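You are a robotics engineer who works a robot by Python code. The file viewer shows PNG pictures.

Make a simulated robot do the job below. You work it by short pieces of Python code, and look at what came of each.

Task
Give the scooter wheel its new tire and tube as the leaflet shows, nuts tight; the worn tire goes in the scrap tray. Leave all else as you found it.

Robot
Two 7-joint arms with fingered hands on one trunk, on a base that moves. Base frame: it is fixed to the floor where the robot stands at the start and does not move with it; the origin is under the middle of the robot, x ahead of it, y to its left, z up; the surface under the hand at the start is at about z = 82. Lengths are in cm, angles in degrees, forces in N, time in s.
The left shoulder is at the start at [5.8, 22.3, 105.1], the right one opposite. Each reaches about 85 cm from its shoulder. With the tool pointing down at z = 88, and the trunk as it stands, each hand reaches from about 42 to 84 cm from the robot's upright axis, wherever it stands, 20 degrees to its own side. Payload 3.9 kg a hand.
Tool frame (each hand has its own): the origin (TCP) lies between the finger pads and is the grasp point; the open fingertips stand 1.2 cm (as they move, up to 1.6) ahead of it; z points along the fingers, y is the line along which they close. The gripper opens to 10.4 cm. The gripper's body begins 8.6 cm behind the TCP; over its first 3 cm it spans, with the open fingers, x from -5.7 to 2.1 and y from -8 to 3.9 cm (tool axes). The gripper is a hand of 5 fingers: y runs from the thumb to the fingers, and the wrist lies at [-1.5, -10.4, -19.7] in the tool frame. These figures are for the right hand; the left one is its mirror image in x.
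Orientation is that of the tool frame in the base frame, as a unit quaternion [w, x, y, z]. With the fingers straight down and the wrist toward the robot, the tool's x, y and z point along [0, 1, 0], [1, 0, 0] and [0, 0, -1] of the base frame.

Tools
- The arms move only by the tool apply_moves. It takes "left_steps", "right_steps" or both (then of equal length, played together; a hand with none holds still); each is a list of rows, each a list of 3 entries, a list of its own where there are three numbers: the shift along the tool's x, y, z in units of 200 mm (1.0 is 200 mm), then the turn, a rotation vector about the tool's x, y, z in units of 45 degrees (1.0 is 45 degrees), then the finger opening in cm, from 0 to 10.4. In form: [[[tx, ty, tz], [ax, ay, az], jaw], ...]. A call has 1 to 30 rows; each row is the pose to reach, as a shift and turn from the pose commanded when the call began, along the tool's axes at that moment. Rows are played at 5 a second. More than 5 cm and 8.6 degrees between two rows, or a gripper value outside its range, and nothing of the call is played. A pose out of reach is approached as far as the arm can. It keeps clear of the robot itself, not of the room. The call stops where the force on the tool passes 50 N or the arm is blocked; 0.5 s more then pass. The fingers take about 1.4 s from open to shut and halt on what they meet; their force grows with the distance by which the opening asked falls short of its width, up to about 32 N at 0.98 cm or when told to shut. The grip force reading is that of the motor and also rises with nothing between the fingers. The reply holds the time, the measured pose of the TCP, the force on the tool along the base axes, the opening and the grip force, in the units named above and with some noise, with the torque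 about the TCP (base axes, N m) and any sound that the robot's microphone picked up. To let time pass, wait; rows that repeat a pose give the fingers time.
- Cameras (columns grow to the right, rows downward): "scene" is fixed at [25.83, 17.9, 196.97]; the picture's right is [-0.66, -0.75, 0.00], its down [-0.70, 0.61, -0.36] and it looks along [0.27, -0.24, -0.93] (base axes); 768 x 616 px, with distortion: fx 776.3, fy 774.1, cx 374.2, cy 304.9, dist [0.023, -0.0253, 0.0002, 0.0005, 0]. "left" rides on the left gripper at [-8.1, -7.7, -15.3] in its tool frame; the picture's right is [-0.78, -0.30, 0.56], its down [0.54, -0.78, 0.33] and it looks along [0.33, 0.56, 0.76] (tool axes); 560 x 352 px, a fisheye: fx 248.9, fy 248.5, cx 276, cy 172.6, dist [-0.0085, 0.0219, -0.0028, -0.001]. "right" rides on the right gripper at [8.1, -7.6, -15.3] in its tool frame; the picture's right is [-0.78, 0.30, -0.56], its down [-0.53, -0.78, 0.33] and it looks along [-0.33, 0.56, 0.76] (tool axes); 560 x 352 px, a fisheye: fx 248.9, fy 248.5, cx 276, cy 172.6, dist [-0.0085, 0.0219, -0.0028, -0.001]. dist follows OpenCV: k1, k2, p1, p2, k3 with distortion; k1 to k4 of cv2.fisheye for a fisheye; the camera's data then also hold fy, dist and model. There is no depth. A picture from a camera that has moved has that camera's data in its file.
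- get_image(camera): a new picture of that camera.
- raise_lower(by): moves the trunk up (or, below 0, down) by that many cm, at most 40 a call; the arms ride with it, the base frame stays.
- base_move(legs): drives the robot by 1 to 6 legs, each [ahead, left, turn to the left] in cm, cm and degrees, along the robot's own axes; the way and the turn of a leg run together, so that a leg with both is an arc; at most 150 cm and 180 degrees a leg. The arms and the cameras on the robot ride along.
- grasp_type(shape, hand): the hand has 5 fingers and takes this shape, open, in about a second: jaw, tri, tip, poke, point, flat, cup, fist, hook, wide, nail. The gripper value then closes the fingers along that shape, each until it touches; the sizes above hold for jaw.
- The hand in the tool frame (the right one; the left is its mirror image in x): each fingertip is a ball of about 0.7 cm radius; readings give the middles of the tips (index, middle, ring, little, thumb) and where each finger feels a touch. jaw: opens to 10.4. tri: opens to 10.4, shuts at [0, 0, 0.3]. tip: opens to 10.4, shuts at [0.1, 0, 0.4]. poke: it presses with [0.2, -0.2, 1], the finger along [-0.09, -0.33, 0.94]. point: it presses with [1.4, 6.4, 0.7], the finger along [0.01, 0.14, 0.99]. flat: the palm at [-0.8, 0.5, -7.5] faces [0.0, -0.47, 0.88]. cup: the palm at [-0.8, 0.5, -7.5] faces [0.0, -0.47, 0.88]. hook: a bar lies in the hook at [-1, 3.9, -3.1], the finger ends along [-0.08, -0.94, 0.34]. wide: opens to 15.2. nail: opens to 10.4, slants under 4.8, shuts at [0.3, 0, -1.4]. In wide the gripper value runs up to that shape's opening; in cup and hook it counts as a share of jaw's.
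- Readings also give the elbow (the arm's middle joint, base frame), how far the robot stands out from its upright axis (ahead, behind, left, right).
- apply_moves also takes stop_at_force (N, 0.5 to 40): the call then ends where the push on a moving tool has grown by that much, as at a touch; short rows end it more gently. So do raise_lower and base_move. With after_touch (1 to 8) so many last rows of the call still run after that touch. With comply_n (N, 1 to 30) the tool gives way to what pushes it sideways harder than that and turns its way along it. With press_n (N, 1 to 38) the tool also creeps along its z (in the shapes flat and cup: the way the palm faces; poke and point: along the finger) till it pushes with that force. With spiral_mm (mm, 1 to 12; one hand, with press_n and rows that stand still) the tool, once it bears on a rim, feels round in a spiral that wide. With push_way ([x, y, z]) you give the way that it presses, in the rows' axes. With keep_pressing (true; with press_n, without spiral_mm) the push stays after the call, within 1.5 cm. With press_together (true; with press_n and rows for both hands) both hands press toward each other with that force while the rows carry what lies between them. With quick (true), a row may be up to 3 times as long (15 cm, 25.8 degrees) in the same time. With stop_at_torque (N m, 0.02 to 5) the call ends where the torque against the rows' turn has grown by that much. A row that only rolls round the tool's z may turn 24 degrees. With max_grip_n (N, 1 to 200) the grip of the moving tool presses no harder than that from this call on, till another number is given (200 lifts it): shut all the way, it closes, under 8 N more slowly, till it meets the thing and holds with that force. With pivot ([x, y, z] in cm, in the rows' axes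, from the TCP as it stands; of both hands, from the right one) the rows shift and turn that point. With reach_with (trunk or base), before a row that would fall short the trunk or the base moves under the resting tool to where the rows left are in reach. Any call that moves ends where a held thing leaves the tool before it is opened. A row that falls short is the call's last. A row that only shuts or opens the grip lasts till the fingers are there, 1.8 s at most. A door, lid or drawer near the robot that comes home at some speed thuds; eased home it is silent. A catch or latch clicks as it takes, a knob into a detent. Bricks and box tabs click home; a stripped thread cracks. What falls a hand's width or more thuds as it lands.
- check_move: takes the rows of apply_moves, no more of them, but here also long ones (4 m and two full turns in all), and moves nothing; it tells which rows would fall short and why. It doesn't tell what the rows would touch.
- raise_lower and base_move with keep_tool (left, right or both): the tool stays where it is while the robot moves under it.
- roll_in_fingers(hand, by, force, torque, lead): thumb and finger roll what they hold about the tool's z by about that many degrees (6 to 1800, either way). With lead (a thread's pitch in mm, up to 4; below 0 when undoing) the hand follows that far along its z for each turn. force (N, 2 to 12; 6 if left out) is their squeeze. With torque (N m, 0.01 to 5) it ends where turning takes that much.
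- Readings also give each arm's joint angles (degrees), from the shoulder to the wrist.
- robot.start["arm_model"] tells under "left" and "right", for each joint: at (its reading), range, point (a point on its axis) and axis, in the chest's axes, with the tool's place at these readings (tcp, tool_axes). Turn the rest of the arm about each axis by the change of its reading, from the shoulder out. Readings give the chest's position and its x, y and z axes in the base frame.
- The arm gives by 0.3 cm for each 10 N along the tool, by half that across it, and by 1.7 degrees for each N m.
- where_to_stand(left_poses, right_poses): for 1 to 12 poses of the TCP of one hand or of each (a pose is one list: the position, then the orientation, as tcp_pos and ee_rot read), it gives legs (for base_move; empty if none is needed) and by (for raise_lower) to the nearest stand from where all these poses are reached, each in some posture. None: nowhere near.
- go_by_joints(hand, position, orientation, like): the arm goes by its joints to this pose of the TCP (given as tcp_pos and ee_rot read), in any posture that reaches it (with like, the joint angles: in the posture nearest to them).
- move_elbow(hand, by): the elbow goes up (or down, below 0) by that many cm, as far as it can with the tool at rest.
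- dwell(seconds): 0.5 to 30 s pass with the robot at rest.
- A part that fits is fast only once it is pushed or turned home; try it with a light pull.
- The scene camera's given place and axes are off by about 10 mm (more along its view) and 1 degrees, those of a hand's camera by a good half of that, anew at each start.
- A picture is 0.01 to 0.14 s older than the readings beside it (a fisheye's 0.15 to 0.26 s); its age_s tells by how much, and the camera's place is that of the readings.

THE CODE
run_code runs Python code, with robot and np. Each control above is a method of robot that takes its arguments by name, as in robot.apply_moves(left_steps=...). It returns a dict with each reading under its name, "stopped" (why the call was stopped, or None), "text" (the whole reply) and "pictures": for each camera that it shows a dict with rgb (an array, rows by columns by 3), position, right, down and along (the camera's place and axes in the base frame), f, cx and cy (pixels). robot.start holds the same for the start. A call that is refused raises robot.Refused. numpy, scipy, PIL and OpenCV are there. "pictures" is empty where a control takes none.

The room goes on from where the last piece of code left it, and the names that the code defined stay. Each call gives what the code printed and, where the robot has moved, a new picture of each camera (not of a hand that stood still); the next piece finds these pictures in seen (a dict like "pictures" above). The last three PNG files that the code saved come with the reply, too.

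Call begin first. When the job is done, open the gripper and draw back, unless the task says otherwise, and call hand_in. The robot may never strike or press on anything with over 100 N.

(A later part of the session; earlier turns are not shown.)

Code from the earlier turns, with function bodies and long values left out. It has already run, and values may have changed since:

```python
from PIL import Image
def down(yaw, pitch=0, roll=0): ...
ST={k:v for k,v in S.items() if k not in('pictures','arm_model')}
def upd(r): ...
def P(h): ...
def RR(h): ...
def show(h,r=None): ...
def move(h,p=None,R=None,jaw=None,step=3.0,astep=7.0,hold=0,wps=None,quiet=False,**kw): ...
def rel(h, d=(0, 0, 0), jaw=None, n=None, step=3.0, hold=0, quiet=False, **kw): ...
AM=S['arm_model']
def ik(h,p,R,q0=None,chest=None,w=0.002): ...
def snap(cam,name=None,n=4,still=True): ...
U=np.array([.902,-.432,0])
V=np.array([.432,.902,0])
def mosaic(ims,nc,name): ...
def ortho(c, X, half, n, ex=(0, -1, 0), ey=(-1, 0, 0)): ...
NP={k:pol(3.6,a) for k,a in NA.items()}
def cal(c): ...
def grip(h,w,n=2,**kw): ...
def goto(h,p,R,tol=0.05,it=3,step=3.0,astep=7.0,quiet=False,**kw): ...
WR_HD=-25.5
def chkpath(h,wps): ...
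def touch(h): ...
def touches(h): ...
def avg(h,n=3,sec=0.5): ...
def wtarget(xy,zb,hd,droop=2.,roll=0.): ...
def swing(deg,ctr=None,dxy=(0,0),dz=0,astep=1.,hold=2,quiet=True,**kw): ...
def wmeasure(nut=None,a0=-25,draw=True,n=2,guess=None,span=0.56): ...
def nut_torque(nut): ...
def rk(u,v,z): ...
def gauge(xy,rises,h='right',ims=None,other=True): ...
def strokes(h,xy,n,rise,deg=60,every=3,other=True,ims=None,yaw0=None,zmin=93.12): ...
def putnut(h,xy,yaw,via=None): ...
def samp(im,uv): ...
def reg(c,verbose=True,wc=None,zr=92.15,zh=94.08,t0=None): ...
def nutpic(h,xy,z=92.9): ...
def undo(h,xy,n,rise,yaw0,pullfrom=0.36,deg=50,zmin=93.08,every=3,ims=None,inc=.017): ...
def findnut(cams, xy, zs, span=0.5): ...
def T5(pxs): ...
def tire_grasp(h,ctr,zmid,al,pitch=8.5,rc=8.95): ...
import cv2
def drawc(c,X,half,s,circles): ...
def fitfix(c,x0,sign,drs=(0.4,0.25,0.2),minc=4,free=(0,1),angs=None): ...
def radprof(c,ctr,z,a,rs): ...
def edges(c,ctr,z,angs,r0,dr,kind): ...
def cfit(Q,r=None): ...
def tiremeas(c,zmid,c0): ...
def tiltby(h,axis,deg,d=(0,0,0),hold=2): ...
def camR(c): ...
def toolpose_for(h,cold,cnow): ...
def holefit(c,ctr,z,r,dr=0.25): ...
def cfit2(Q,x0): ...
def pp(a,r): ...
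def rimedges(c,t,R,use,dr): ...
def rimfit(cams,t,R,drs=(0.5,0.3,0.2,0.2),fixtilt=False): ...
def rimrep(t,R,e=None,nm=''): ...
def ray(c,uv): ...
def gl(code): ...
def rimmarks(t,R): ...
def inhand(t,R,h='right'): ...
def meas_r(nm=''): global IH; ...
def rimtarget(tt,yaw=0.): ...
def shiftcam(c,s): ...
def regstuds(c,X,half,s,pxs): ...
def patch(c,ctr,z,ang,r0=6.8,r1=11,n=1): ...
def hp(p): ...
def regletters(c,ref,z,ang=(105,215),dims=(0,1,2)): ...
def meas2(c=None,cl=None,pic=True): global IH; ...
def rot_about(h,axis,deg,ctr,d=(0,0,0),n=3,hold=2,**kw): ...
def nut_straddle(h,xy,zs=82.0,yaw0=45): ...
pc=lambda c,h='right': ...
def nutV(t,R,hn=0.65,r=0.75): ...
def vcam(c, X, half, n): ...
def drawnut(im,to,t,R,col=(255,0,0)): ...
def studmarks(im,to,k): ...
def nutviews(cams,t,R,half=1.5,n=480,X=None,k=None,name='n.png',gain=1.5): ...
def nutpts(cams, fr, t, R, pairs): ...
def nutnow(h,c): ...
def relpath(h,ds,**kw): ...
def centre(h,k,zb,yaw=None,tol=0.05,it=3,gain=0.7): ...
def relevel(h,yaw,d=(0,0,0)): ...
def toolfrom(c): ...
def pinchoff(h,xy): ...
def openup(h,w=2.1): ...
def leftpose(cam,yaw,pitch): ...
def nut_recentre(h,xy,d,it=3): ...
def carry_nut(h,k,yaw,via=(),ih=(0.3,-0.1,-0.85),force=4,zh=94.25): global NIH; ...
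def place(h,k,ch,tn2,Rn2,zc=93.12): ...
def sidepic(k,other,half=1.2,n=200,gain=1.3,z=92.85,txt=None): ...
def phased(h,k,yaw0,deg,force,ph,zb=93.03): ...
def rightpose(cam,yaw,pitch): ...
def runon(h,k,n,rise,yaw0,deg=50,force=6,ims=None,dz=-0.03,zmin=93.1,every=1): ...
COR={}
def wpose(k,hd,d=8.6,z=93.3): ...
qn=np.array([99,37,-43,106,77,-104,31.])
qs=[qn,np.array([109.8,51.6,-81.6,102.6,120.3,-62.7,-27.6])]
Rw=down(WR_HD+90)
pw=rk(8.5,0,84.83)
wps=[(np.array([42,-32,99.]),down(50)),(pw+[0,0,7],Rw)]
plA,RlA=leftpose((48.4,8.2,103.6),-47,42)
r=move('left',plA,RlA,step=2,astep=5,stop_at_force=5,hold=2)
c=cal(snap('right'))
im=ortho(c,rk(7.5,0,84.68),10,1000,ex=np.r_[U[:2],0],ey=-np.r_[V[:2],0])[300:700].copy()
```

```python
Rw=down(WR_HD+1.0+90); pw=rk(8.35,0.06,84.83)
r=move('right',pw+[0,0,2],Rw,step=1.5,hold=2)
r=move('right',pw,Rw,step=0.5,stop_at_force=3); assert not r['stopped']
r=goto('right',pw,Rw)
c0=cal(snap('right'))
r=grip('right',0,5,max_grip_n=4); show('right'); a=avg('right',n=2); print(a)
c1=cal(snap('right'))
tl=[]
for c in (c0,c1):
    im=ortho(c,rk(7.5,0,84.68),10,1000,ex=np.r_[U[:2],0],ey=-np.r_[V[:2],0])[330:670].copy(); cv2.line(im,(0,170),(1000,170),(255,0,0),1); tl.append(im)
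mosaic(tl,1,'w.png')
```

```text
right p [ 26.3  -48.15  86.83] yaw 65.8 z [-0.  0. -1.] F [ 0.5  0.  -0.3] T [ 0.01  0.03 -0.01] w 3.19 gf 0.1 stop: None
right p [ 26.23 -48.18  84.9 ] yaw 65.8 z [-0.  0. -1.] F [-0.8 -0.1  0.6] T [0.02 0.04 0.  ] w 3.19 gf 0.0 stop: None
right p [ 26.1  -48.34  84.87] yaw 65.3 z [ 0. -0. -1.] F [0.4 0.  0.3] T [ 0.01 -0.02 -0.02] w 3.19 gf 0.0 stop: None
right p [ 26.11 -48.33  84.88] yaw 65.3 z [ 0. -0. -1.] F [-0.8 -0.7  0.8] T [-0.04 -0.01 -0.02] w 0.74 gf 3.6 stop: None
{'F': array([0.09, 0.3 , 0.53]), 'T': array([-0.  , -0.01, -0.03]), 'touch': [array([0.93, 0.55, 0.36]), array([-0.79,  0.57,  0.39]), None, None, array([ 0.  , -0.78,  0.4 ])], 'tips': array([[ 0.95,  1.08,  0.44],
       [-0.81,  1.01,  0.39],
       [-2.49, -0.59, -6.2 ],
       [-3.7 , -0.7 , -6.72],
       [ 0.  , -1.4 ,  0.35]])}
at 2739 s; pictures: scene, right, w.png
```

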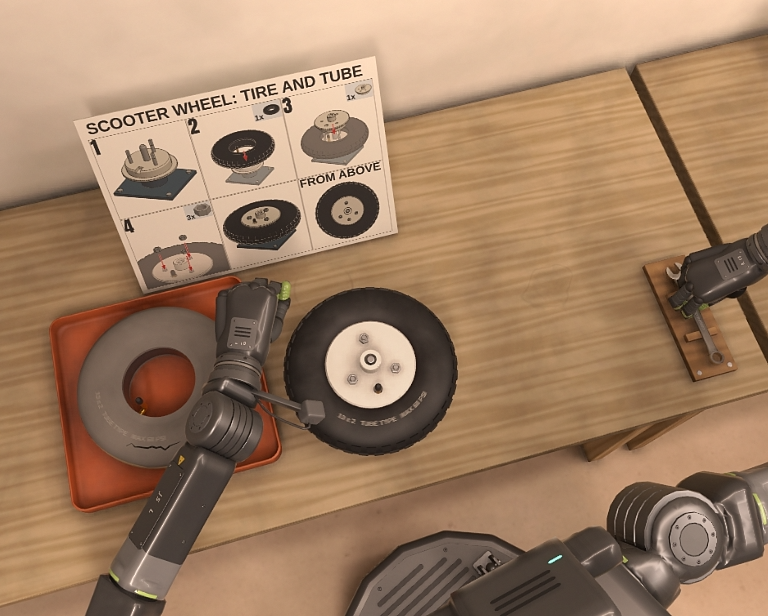

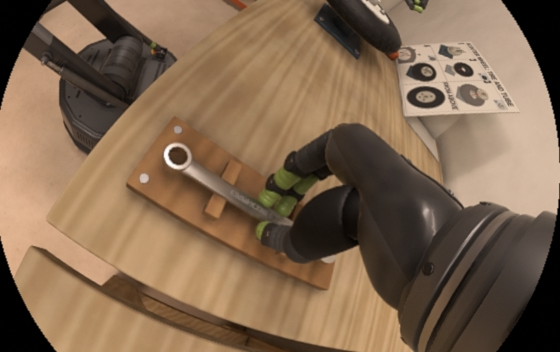

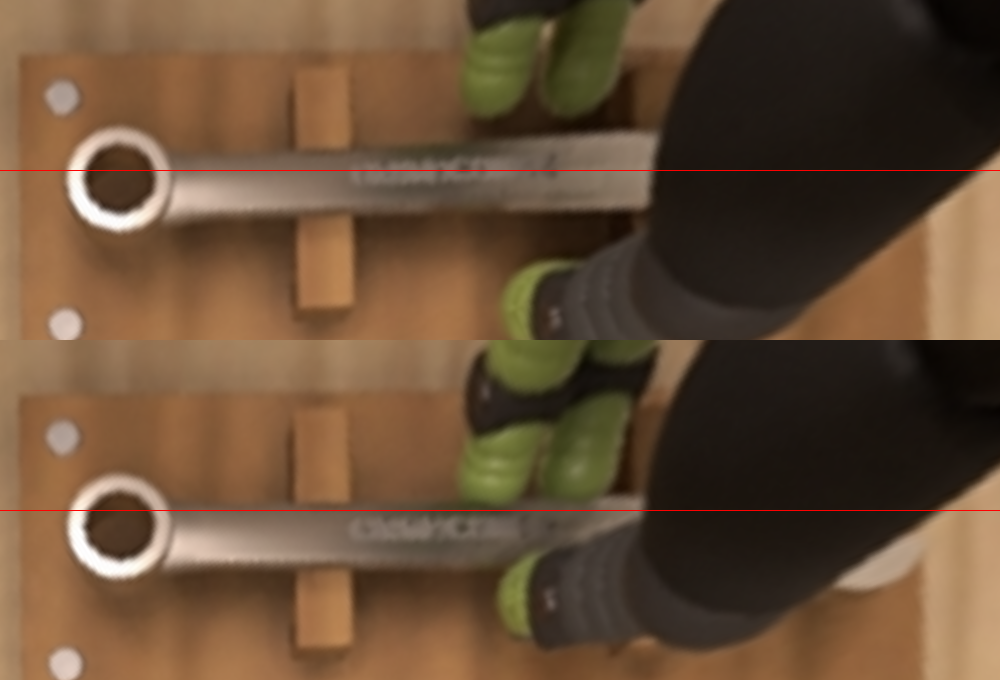

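```python
W_GRASP=(P('right').copy(),RR('right').copy())
r=grip('right',0,2,max_grip_n=6)
ringw=rk(-0.13,-0.3,84.97)
PIN=np.array([0,-0.11,0.38]); WS={'c':RR('right').T@(ringw-P('right')),'n':np.array([0,0,-1.]),'shift':np.zeros(3)}; print(WS)
r=rel('right',(0,0,2.5),step=0.6,hold=1); print(touches('right'))
c2=cal(snap('right',n=2))
assert not r['stopped'] and ST['right_gripper_width']>0.5
pA,RA=wtarget(NP['A'],95.3,-47,droop=0.)
wps=[(P('right')+[0,0,9.5],RR('right')),(np.array([44,-32,97.5]),down(50)),(pA+[0,0,1.5],RA),(pA,RA)]
r=move('right',wps=wps,step=2.5,astep=4,hold=3); print(touches('right'),ST['right_joint angles'])
b,hd=wmeasure(NP['A'][:2],a0=13)
```

```text
{'c': array([ 8.4 , -0.04, -0.14]), 'n': array([ 0.,  0., -1.]), 'shift': array([0., 0., 0.])}
right p [ 26.14 -48.36  87.31] yaw 65.4 z [ 0. -0. -1.] F [ 0.  -0.5 -0.8] T [-0.02 -0.01 -0.02] w 0.79 gf 5.6 stop: None
[array([0.94, 0.64, 0.42]), array([-0.96,  0.55,  0.37]), None, None, array([ 0.04, -0.73,  0.31])]
right p [ 58.79 -10.35  96.46] yaw 43.5 z [ 0.  0. -1.] F [ 0.1 -1.   0.8] T [ 0.    0.04 -0.01] w 0.79 gf 6.4 stop: None
[array([0.9 , 0.57, 0.36]), array([-0.86,  0.6 ,  0.41]), None, None, array([ 0.03, -0.84,  0.31])] [100.5, 55.5, -74.7, 100.7, 92.7, -69.3, 2.5]
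zb 95.07 off [-0.05  0.15] hd -47.0 droop 1.6 roll 1.2 tool [ 8.61 -0.02  0.43] res 0.012
at 2747 s; pictures: scene, right, a.png
```

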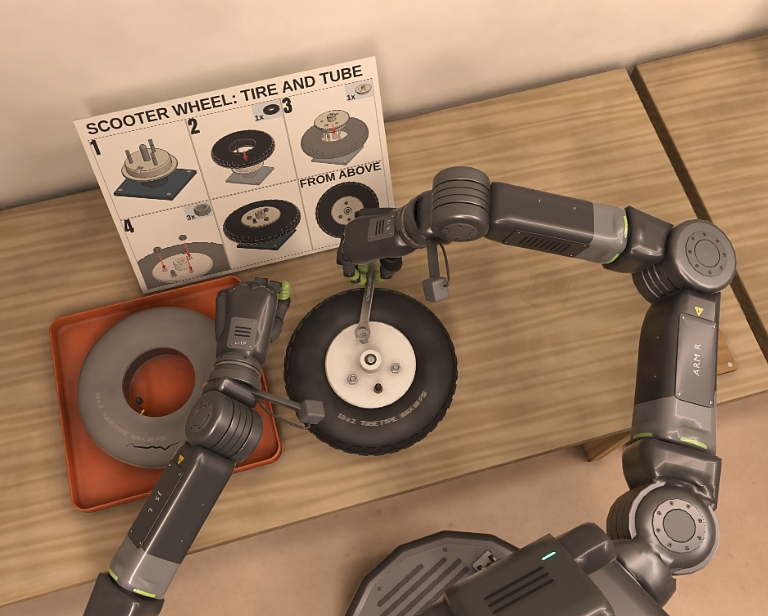

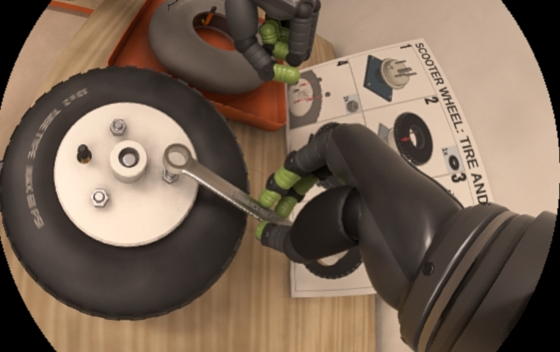

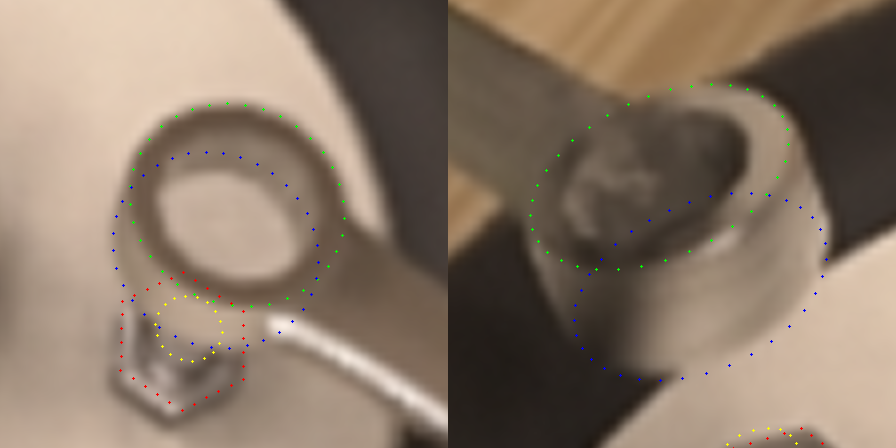

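```python
for i in range(3): b,hd=wmeasure(NP['A'][:2],a0=13,draw=False)
pA,RA=wtarget(NP['A'],93.9,-47,droop=1.0)
r=move('right',pA,RA,step=0.6,astep=1.5,hold=4)
for i in range(2): b,hd=wmeasure(NP['A'][:2],a0=13,draw=False)
d=np.r_[NP['A'][:2],93.35]-b
rel('right',d*[.85,.85,1],step=0.3,hold=4)
for i in range(2): b,hd=wmeasure(NP['A'][:2],a0=13)
print(touches('right'))
```

```text
zb 95.07 off [-0.05  0.15] hd -47.0 droop 1.7 roll 1.1 tool [ 8.61 -0.03  0.43] res 0.012
zb 95.07 off [-0.05  0.15] hd -47.0 droop 1.6 roll 1.1 tool [ 8.61 -0.03  0.43] res 0.011
zb 95.07 off [-0.05  0.15] hd -47.0 droop 1.6 roll 1.1 tool [ 8.61 -0.02  0.43] res 0.011
right p [ 58.67 -10.59  95.12] yaw 43.6 z [ 0.    0.02 -1.  ] F [ 0.3  0.2 -0.6] T [ 0.01 -0.02  0.01] w 0.79 gf 5.6 stop: None
zb 93.53 off [0.06 0.06] hd -49.6 droop 3.7 roll -0.4 tool [8.58 0.37 0.59] res 0.012
zb 93.71 off [-0.05 -0.01] hd -48.9 droop 1.3 roll 1.3 tool [8.56 0.27 0.41] res 0.007
right p [ 58.77 -10.47  94.69] yaw 43.6 z [ 0.01  0.02 -1.  ] F [-1.   0.3 -0.4] T [-0.01 -0.02 -0.03] w 0.84 gf 6.2 stop: None
zb 93.17 off [0.07 0.06] hd -47.9 droop 2.5 roll -0.3 tool [8.56 0.11 0.55] res 0.010
zb 93.36 off [-0.03 -0.02] hd -47.1 droop 1.3 roll 1.0 tool [8.55 0.01 0.36] res 0.008
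[array([0.98, 0.63, 0.44]), array([-0.96,  0.5 ,  0.4 ]), None, None, array([-0.04, -0.82,  0.31])]
at 2750 s; pictures: scene, right, a.png
```

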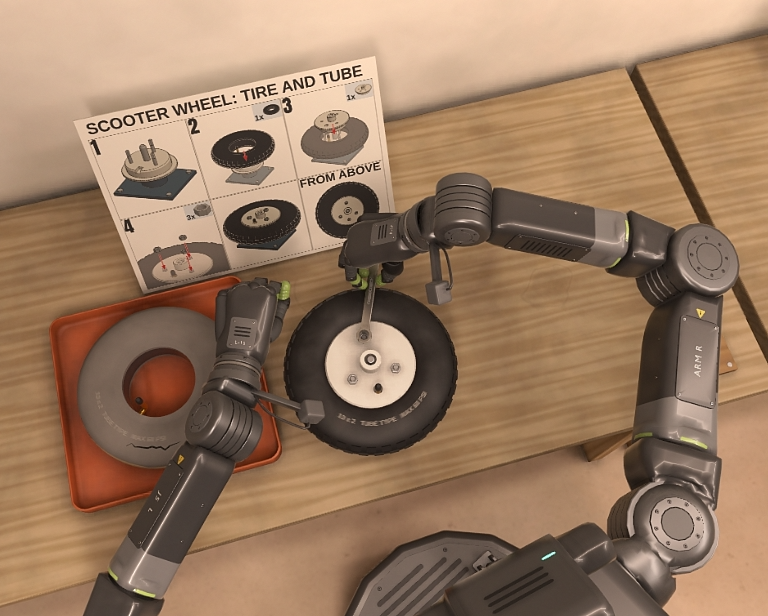

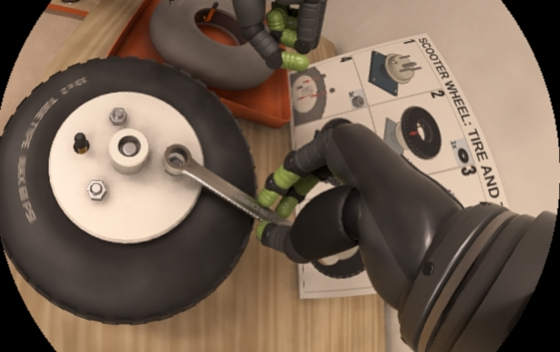

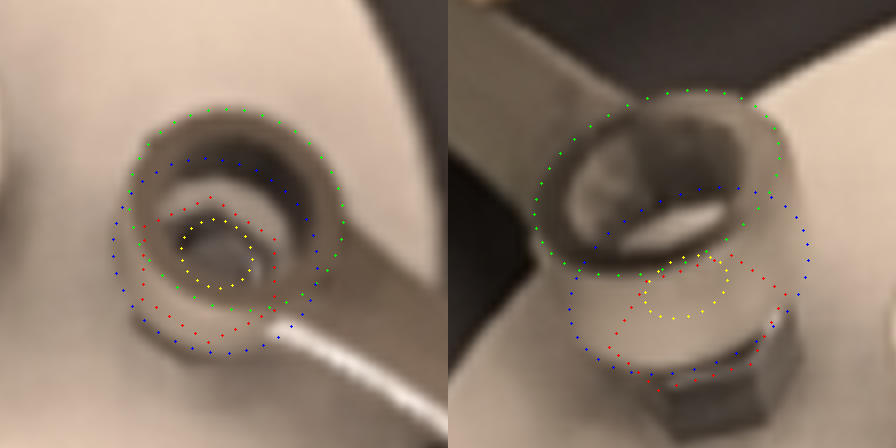

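```python
def wm(k,draw=True):
    upd(robot.dwell(seconds=0.5)); return wmeasure(NP[k][:2],a0=COR[k],draw=draw)
b,hd=wm('A',False)
for k_ in range(4):
    d=(NP['A'][:2]-b[:2])*0.7
    rel('right',np.r_[np.clip(d,-.1,.1),-0.25],n=2,hold=1,quiet=True); b,hd=wm('A'); print(P('right'),ST['right_mean force'],ST['right_wrist_torque'])
    if b[2]<92.55: break
```

```text
zb 93.39 off [-0.13 -0.16] hd -45.9 droop 3.3 roll -0.3 tool [ 8.56 -0.19  0.33] res 0.013
zb 93.32 off [-0.18 -0.11] hd -45.9 droop 0.4 roll 0.5 tool [ 8.59 -0.18  0.14] res 0.008
[ 58.79 -10.48  94.4 ] [0.1, -0.38, -0.66] [-0.03, 0.02, 0.01]
zb 93.09 off [0.13 0.12] hd -48.2 droop -0.2 roll 0.3 tool [8.46 0.17 0.15] res 0.008
[ 58.99 -10.47  94.15] [-0.02, -0.26, -1.03] [0.0, -0.03, -0.01]
zb 92.87 off [0.02 0.05] hd -46.3 droop 0.0 roll -0.2 tool [ 8.5  -0.14  0.19] res 0.012
[ 58.96 -10.37  93.95] [-0.09, 0.17, -0.67] [0.0, 0.03, 0.0]
zb 92.86 off [0.   0.02] hd -46.6 droop -2.7 roll 0.1 tool [ 8.46 -0.09 -0.03] res 0.008
[ 58.91 -10.51  93.69] [-0.33, 0.24, -0.96] [0.01, 0.0, 0.0]
at 2755 s; pictures: scene, right, a.png
```

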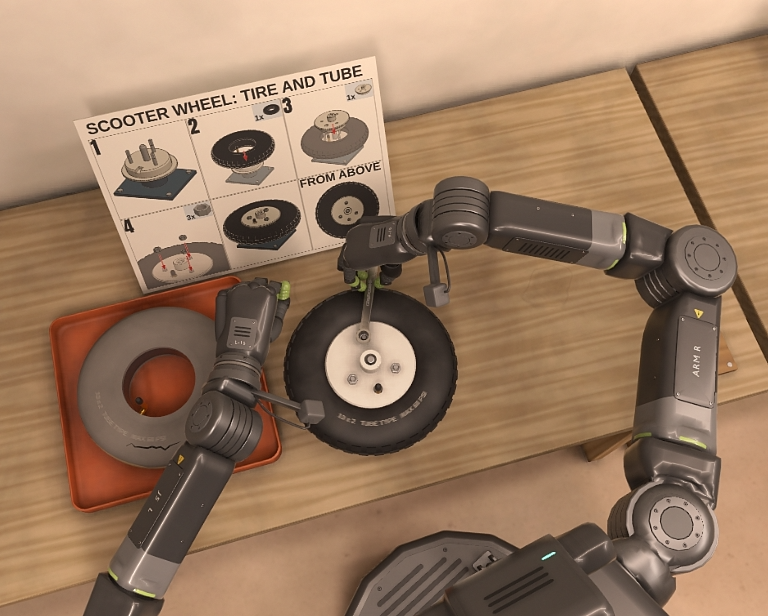

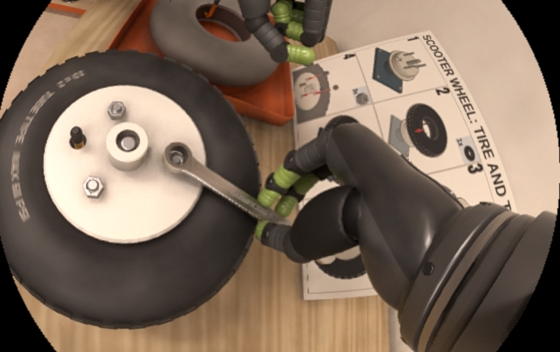

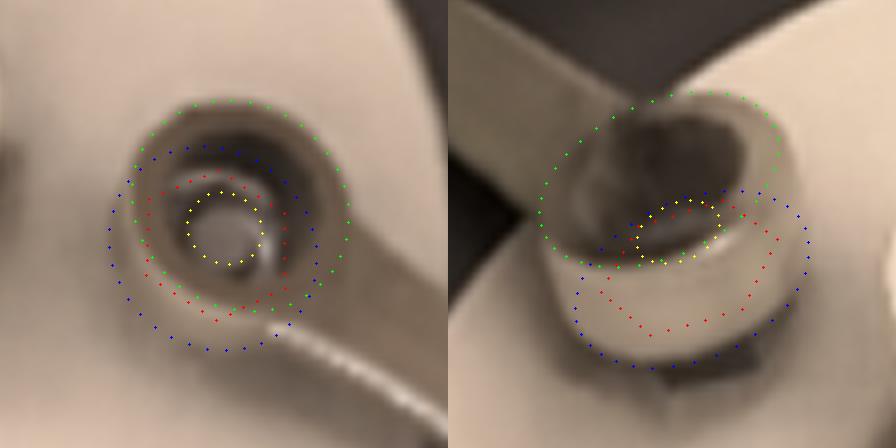

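```python
ctr=NP['A'][:2]
for dg in (3,3,-6,-3,-3,6):
    swing(dg,ctr,astep=0.75,hold=1); b,hd=wm('A'); print(dg,P('right'),ST['right_mean force'])
    if b[2]<92.65: break
```

```text
zb 92.74 off [-0.02  0.14] hd -43.5 droop -3.9 roll -0.3 tool [ 8.66 -0.09 -0.07] res 0.009
3 [ 59.36 -10.18  93.65] [-0.11, 0.0, -0.79]
zb 92.88 off [-0.05  0.03] hd -40.8 droop -2.1 roll 0.1 tool [ 8.42 -0.01 -0.11] res 0.009
3 [59.55 -9.77 93.62] [0.09, 0.4, -0.66]
zb 92.89 off [0.02 0.15] hd -47.0 droop -2.7 roll 0.0 tool [ 8.54 -0.   -0.27] res 0.007
-6 [ 59.1  -10.37  93.66] [-0.16, -0.24, -0.36]
zb 92.58 off [-0.06 -0.03] hd -49.1 droop -1.0 roll -0.8 tool [ 8.45 -0.18  0.13] res 0.010
-3 [ 58.55 -10.64  93.63] [-0.18, 0.19, -0.47]
at 2763 s; pictures: scene, right, a.png
```

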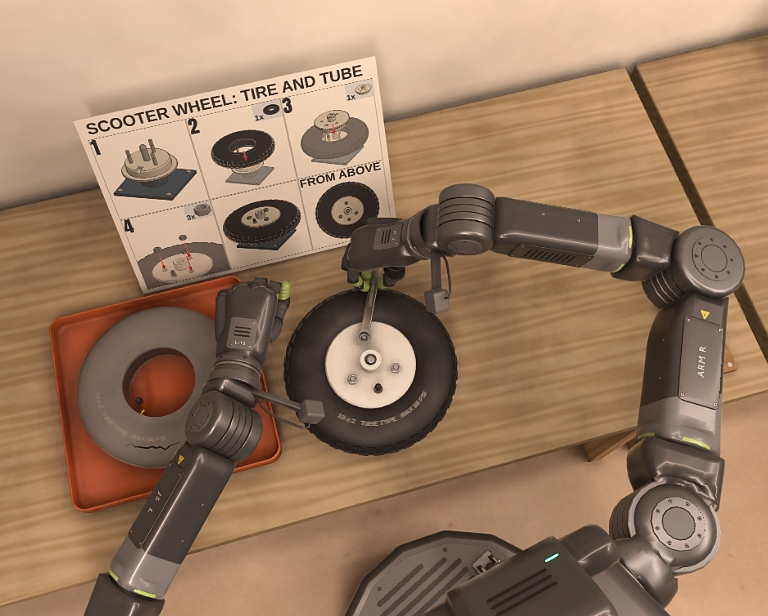

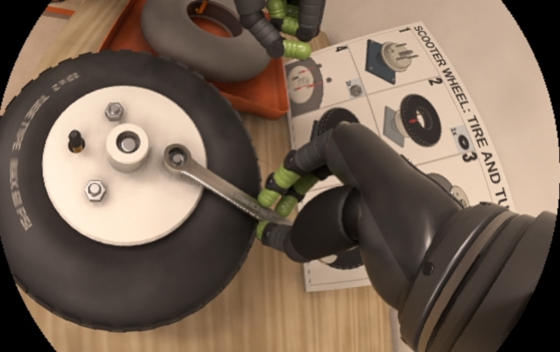

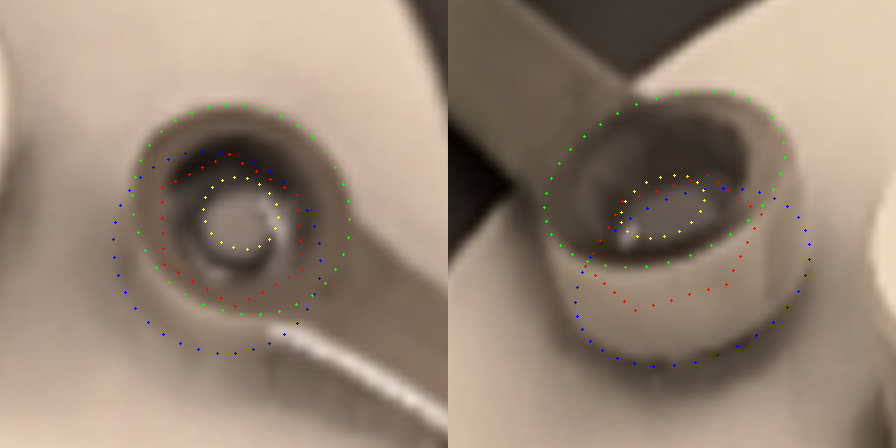

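```python
for i in range(2):
    rel('right',(0,0,-0.17),n=2,hold=1,quiet=True); b,hd=wm('A'); print(P('right'),ST['right_mean force'])
def tq(k,n=2):
    Ts=[];Fs=[]
    for i in range(n):
        upd(robot.dwell(seconds=0.5)); t_,F_=nut_torque(NP[k][:2]-WS['shift'][:2]); Ts.append(t_);Fs.append(F_)
    d=P('right')[:2]+WS['shift'][:2]-NP[k][:2]; F_=np.mean(Fs,0)
    print('az %.1f r %.2f z %.2f'%(np.degrees(np.arctan2(d[1],d[0])),np.linalg.norm(d),P('right')[2]),'Tnut %.2f'%np.mean(Ts),'Ftool',RR('right').T@F_,'w',ST['right_gripper_width'],'gf',ST['right_gripper_force'],touch('right')[12:])
    return np.mean(Ts),F_
tq('A',1)
for i in range(3):
    r=swing(-2,ctr,astep=1,hold=0); t_,F_=tq('A',1)
    if t_>0.45 or r['stopped']: break
b,hd=wm('A')
```

```text
zb 92.53 off [-0.02 -0.03] hd -49.7 droop -1.1 roll -1.0 tool [ 8.46 -0.08  0.04] res 0.013
[ 58.64 -10.82  93.55] [-0.5, 0.67, -0.46]
zb 92.48 off [-0.03 -0.02] hd -49.3 droop -2.2 roll 0.8 tool [ 8.55 -0.12 -0.24] res 0.008
[ 58.68 -10.82  93.36] [-0.43, 0.06, -1.02]
az -48.9 r 8.58 z 93.36 Tnut 0.01 Ftool [ 0.47 -0.04  0.88] w 0.93 gf 6.3  [[0.87, 0.63, 0.36], [-0.93, 0.57, 0.45], -, -, [0.12, -0.75, 0.38]]
az -50.6 r 8.49 z 93.40 Tnut 0.01 Ftool [-0.84  0.04  0.49] w 0.93 gf 6.0  [[0.9, 0.54, 0.39], [-1.0, 0.65, 0.39], -, -, [-0.04, -0.78, 0.28]]
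az -53.3 r 8.44 z 93.28 Tnut 0.02 Ftool [-1.17 -0.08  0.83] w 0.93 gf 6.1  [[0.91, 0.6, 0.43], [-0.85, 0.51, 0.34], -, -, [-0.01, -0.8, 0.28]]
az -54.5 r 8.44 z 93.30 Tnut 0.01 Ftool [-1.2   0.04  1.23] w 0.93 gf 6.1  [[0.92, 0.58, 0.34], [-0.89, 0.63, 0.4], -, -, [-0.01, -0.9, 0.32]]
zb 92.35 off [-0.03 -0.03] hd -54.8 droop -0.6 roll 0.1 tool [ 8.43 -0.23 -0.15] res 0.011
at 2770 s; pictures: scene, right, a.png
```

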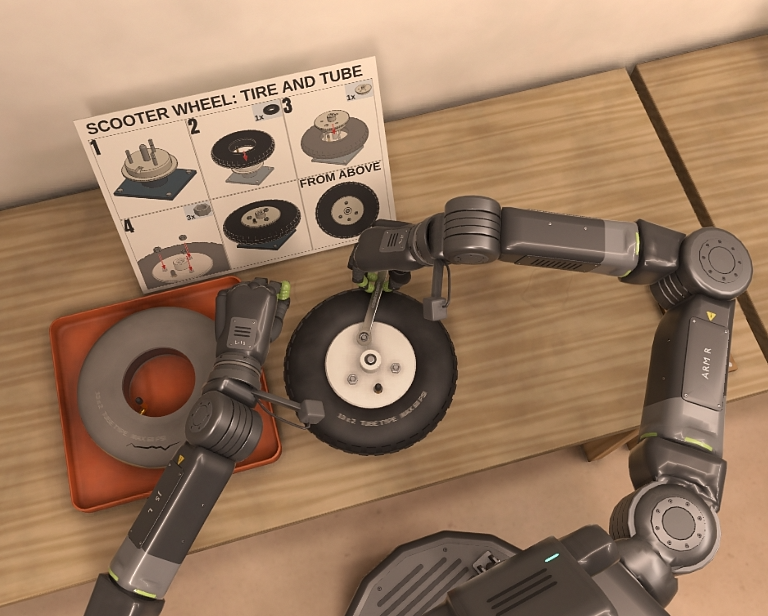

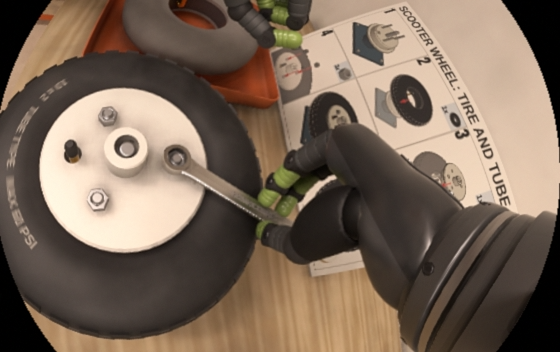

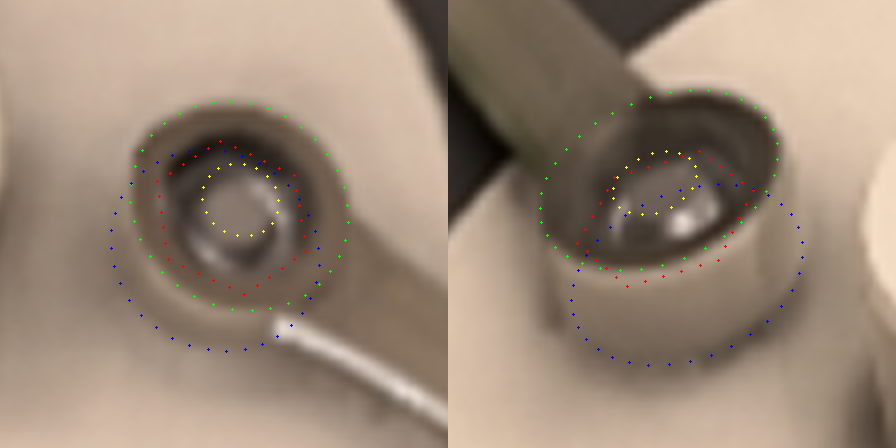

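```python
for i in range(10):
    r=swing(-2,ctr,astep=1,hold=0); t_,F_=tq('A',1)
    if t_>0.4 or r['stopped']: break
b,hd=wm('A')
```

```text
az -57.2 r 8.39 z 93.38 Tnut 0.03 Ftool [-0.79  0.52  0.78] w 0.93 gf 5.7  [[0.82, 0.63, 0.48], [-0.87, 0.61, 0.43], -, -, [0.02, -0.77, 0.3]]
az -59.1 r 8.42 z 93.34 Tnut 0.04 Ftool [-1.22  0.19  0.69] w 0.93 gf 5.6  [[0.86, 0.59, 0.42], [-0.87, 0.64, 0.47], -, -, [0.03, -0.83, 0.34]]
az -60.3 r 8.42 z 93.45 Tnut 0.03 Ftool [-3.12  0.37  0.82] w 0.93 gf 5.9  [[0.86, 0.64, 0.39], [-0.91, 0.68, 0.36], -, -, [-0.06, -0.78, 0.27]]
az -63.0 r 8.38 z 93.43 Tnut 0.08 Ftool [-3.42  0.87  0.61] w 0.97 gf 5.7  [[0.77, 0.6, 0.4], [-0.9, 0.6, 0.47], -, -, [-0.02, -0.83, 0.29]]
az -64.0 r 8.35 z 93.38 Tnut 0.02 Ftool [-2.99  0.21  0.57] w 0.92 gf 6.1  [[0.92, 0.59, 0.39], [-0.85, 0.62, 0.29], -, -, [-0.04, -0.8, 0.31]]
az -66.7 r 8.52 z 93.37 Tnut 0.07 Ftool [-3.04  1.12  0.81] w 0.91 gf 6.0  [[0.94, 0.62, 0.45], [-0.8, 0.64, 0.27], -, -, [0.03, -0.83, 0.36]]
az -69.3 r 8.44 z 93.41 Tnut 0.03 Ftool [-2.46  0.49  0.19] w 0.91 gf 6.0  [[0.93, 0.6, 0.42], [-0.81, 0.64, 0.35], -, -, [-0.04, -0.78, 0.23]]
az -71.3 r 8.43 z 93.39 Tnut 0.07 Ftool [-2.44  0.85  0.59] w 0.92 gf 5.7  [[0.93, 0.56, 0.37], [-0.95, 0.61, 0.3], -, -, [0.04, -0.77, 0.31]]
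az -72.7 r 8.51 z 93.49 Tnut 0.02 Ftool [-3.02  0.49 -0.1 ] w 0.92 gf 5.8  [[0.89, 0.51, 0.38], [-0.92, 0.59, 0.25], -, -, [0.07, -0.83, 0.33]]
az -74.8 r 8.40 z 93.37 Tnut 0.05 Ftool [-2.49  0.75  0.56] w 0.7 gf 5.9  [[0.94, 0.61, 0.38], [-0.88, 0.64, 0.38], -, -, [0.04, -0.82, 0.42]]
zb 92.36 off [-0.02 -0.02] hd -75.1 droop -0.6 roll -0.5 tool [ 8.52 -0.15  0.06] res 0.006
at 2783 s; pictures: scene, right, a.png
```

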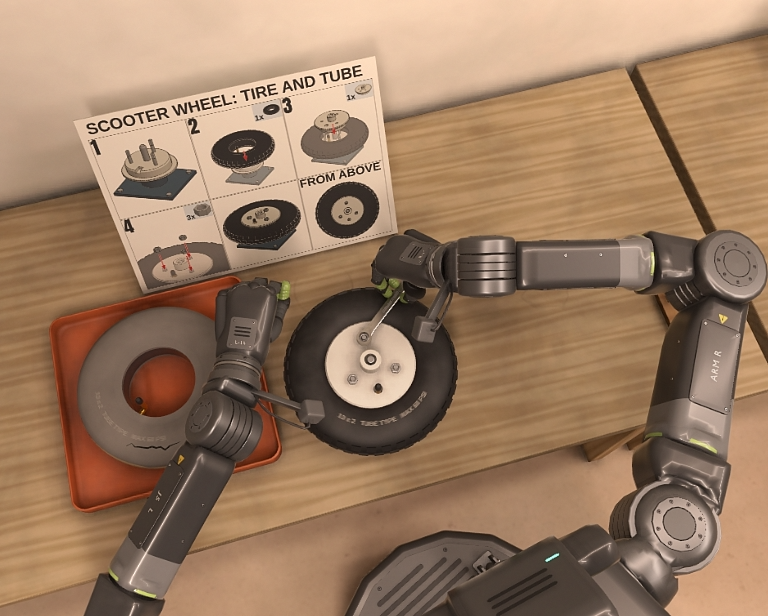

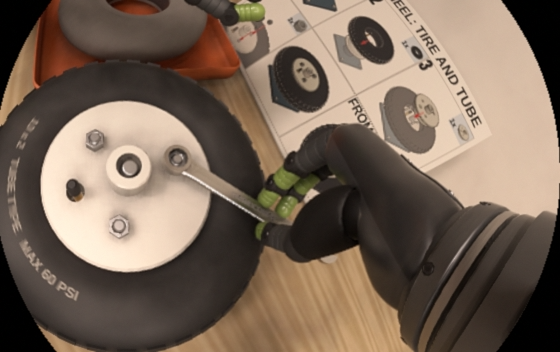

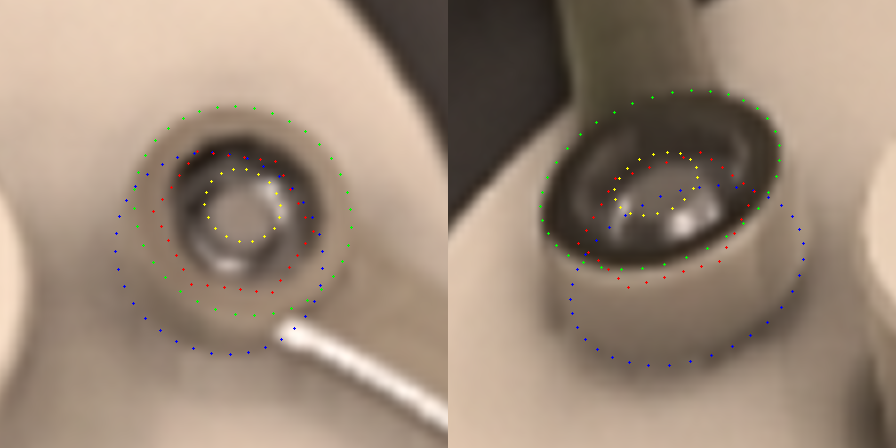

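```python
def swing2(k,deg,dz=0.,F=None,astep=1.0,hold=0,**kw):
    dxy=(0,0)
    if F is not None:
        ex=RR('right')[:2,0]; dxy=ex*np.clip((F[:2]@ex)*0.03,-.1,.1)
    return swing(deg,NP[k][:2],dxy=dxy,dz=dz,astep=astep,hold=hold,**kw)
for i in range(9):
    r=swing2('A',-3,dz=0.06 if i<4 else 0,F=F_); Tm=nut_torque(ctr)[0]; t_,F_=tq('A',1); print('    at end of move %.2f'%Tm)
    if t_>0.4 or r['stopped'] or F_[2]>2.5: break
b,hd=wm('A')
```

```text
az -77.2 r 8.58 z 93.46 Tnut 0.05 Ftool [0.62 0.47 1.45] w 0.63 gf 5.4  [[0.86, 0.58, 0.43], [-0.79, 0.57, 0.36], -, -, [0.07, -0.79, 0.37]]
    at end of move 0.04
az -80.5 r 8.61 z 93.48 Tnut 0.12 Ftool [-0.28  1.21  1.29] w 0.63 gf 5.8  [[0.83, 0.62, 0.45], [-0.95, 0.7, 0.42], -, -, [-0.05, -0.7, 0.37]]
    at end of move 0.15
az -83.9 r 8.63 z 93.65 Tnut 0.10 Ftool [-0.92  1.7   1.52] w 0.69 gf 5.9  [[0.88, 0.68, 0.39], [-0.79, 0.66, 0.31], -, -, [0.06, -0.67, 0.35]]
    at end of move 0.06
az -86.5 r 8.63 z 93.69 Tnut 0.07 Ftool [-0.78  1.55  1.45] w 0.7 gf 5.9  [[0.88, 0.59, 0.39], [-0.82, 0.63, 0.43], -, -, [-0.02, -0.66, 0.44]]
    at end of move 0.11
az -89.1 r 8.68 z 93.71 Tnut 0.11 Ftool [0.86 1.21 1.69] w 0.58 gf 6.2  [[0.77, 0.56, 0.42], [-0.87, 0.66, 0.52], -, -, [0.15, -0.73, 0.53]]
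    at end of move 0.18
az -92.2 r 8.74 z 93.67 Tnut 0.14 Ftool [0.19 1.27 1.17] w 0.59 gf 6.5  [[0.83, 0.61, 0.54], [-0.8, 0.62, 0.41], -, -, [-0.01, -0.67, 0.34]]
    at end of move 0.10
az -94.9 r 8.63 z 93.67 Tnut 0.19 Ftool [0.33 1.84 1.31] w 0.62 gf 6.2  [[0.79, 0.55, 0.4], [-0.8, 0.59, 0.54], -, -, [0.04, -0.74, 0.4]]
    at end of move 0.17
az -98.6 r 8.63 z 93.66 Tnut 0.17 Ftool [-0.71  1.89  1.37] w 0.62 gf 6.0  [[0.8, 0.62, 0.43], [-0.79, 0.6, 0.44], -, -, [-0.01, -0.73, 0.52]]
    at end of move 0.18
az -100.7 r 8.65 z 93.66 Tnut 0.26 Ftool [ 0.13  2.63 -0.52] w 0.62 gf 5.9  [[0.78, 0.71, 0.52], [-0.77, 0.71, 0.47], -, -, [0.12, -0.94, 0.59]]
    at end of move 0.22
zb 92.40 off [ 0.   -0.15] hd -101.6 droop 9.8 roll -3.9 tool [ 8.67 -0.28  0.33] res 0.017
at 2797 s; pictures: scene, right, a.png
```

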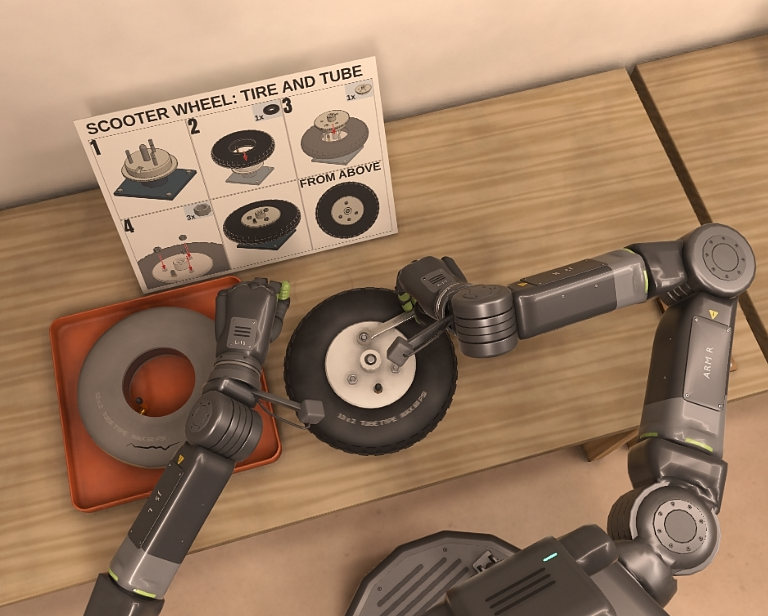

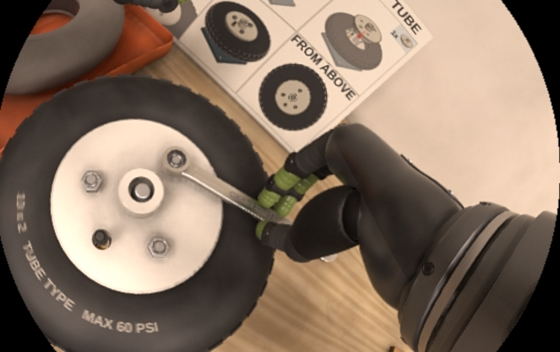

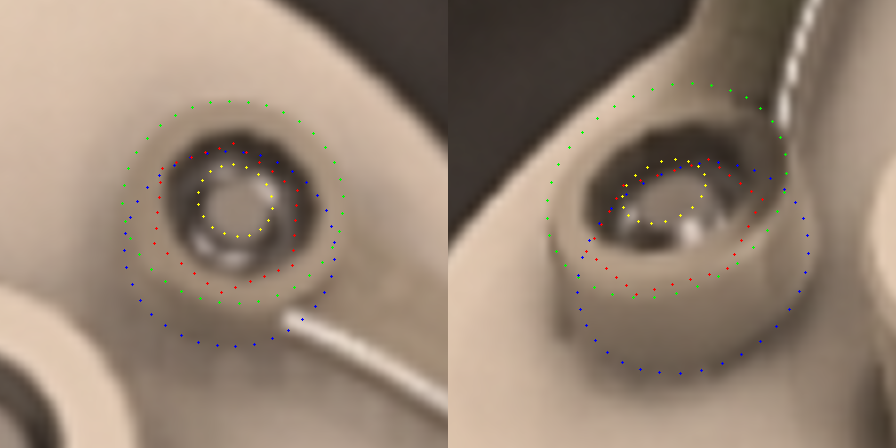

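```python
r=swing2('A',4,dz=-0.05); t_,F_=tq('A',1)
r=swing2('A',2,F=F_); t_,F_=tq('A',1)
WS['n']=RR('right').T@np.array([0,0,1.]); b,hd=wm('A'); b,hd=wmeasure(NP['A'][:2],a0=COR['A'])
```

```text
az -98.4 r 8.45 z 93.65 Tnut -0.08 Ftool [ 0.97 -0.78 -0.98] w 0.76 gf 6.0  [[0.79, 0.47, 0.39], [-0.88, 0.5, 0.38], -, -, [0.1, -0.99, 0.57]]
az -96.6 r 8.49 z 93.67 Tnut -0.07 Ftool [ 0.19 -0.66 -0.14] w 0.87 gf 6.3  [[0.94, 0.48, 0.41], [-0.97, 0.53, 0.37], -, -, [0.02, -1.0, 0.58]]
zb 92.29 off [ 0.03 -0.04] hd -96.9 droop -0.4 roll -5.0 tool [ 8.38 -0.14  0.51] res 0.015
zb 92.29 off [ 0.04 -0.04] hd -96.9 droop -0.6 roll -5.1 tool [ 8.38 -0.15  0.5 ] res 0.015
at 2801 s; pictures: scene, right, a.png
```

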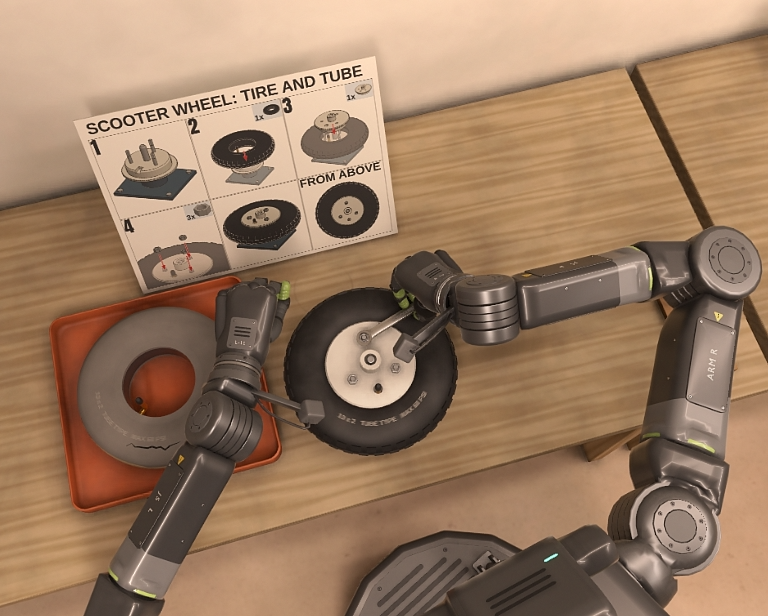

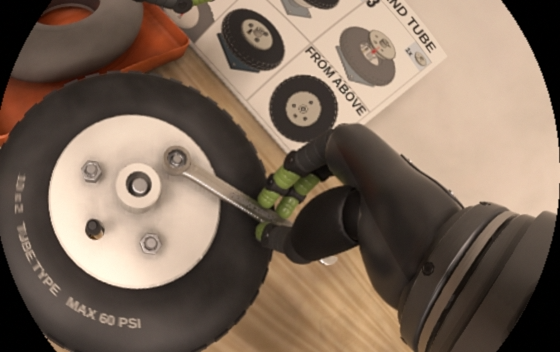

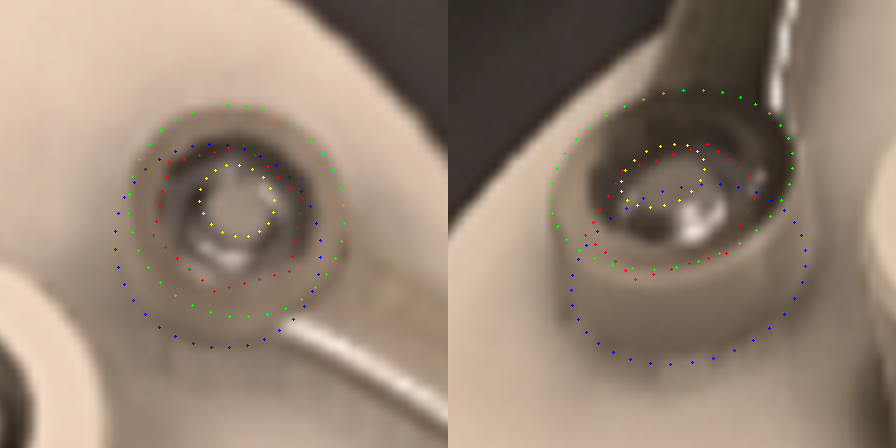

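```python
def liftoff(k,pitch=4.,dz=0.5,n=6):
    R=RR('right'); ax=R[:,1].copy(); ax[2]=0
    # sign that raises the ring end
    s=1 if np.cross(ax,R[:,0])[2]>0 else -1
    r=rot_about('right',ax,s*pitch,P('right')+R@PIN,d=(0,0,dz),n=n,hold=1,stop_at_force=3)
    show('right'); print(touches('right')); return r
r=swing2('A',-1.2); 
r=liftoff('A')
b,hd=wmeasure(NP['A'][:2],a0=COR['A'],guess=np.r_[NP['A'][:2],94.0],span=0.72)
```

```text
right p [ 51.81 -12.74  94.16] yaw -7.6 z [ 0.03  0.08 -1.  ] F [-0.8  1.2  0.3] T [ 0.02 -0.03 -0.02] w 0.71 gf 6.2 stop: None
[array([0.93, 0.62, 0.82]), array([-0.83,  0.55,  0.44]), None, None, array([-0.02, -0.64,  0.49])]
zb 92.36 off [0.03 0.07] hd -98.2 droop -8.9 roll -6.5 tool [ 8.37 -0.09  1.48] res 0.021
at 2803 s; pictures: scene, right, a.png
```

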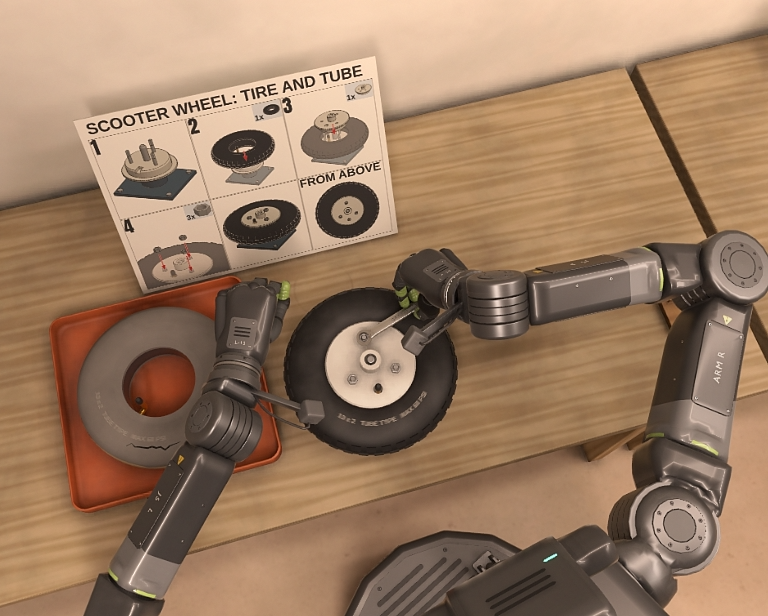

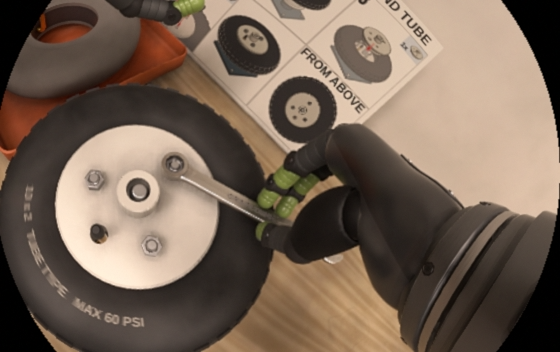

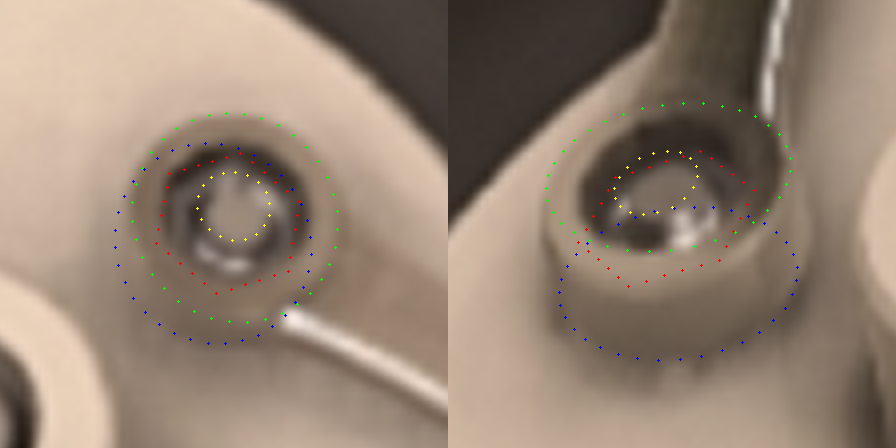

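```python
R=RR('right'); ax=R[:,1].copy(); ax[2]=0; s=1 if np.cross(ax,R[:,0])[2]>0 else -1
r=rot_about('right',ax,-s*6.5,P('right')+R@np.array([0,-.1,0.5]),d=(0,0,-0.12),n=4,hold=1); show('right'); print(touches('right'))
t_,F_=tq('A',1)
for i in range(4):
    r=swing2('A',-3,F=F_); t_,F_=tq('A',1)
    if t_>0.45 or r['stopped']: break
def wview(k,name='a.png',half=4.5,X=None):
    cr=reg(cal(snap('right',n=2)),False); cl=reg(cal(snap('left',n=2)),False); WS['shift']=cr['shift']
    Xp=P('right')+cr['shift']+RR('right')@PIN; X=np.r_[NP[k][:2],92.8]
    mosaic([vcam(cl,X,1.8,420)[0],vcam(cl,Xp,3,420)[0],vcam(cr,X,1.8,420)[0]],3,name); print('shift',cr['shift'])
wview('A')
```

```text
right p [ 51.83 -12.97  93.99] yaw -7.7 z [ 0.03  0.07 -1.  ] F [0.1 0.1 0.3] T [0.02 0.01 0.03] w 0.0 gf 4.9 stop: stopped in row 2 (right hand): the held thing left the tool; the commanded pose is now the measured one
[None, None, None, None, None]
az -97.8 r 8.73 z 94.01 Tnut 0.01 Ftool [ 0.63  0.   -0.51] w 0.0 gf 5.8 
az -100.0 r 8.60 z 94.03 Tnut 0.06 Ftool [ 0.22  0.2  -0.06] w 0.0 gf 6.0 
az -103.0 r 8.73 z 94.05 Tnut -0.01 Ftool [-0.03  0.26  0.44] w 0.0 gf 5.5 
az -105.2 r 8.45 z 93.95 Tnut 0.01 Ftool [0.09 0.2  0.43] w 0.0 gf 6.2 
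az -109.1 r 8.53 z 94.04 Tnut -0.03 Ftool [ 0.08 -0.35 -0.3 ] w 0.0 gf 6.2 
shift [ 0.14 -0.07 -0.04]
at 2813 s; pictures: scene, right, a.png
```

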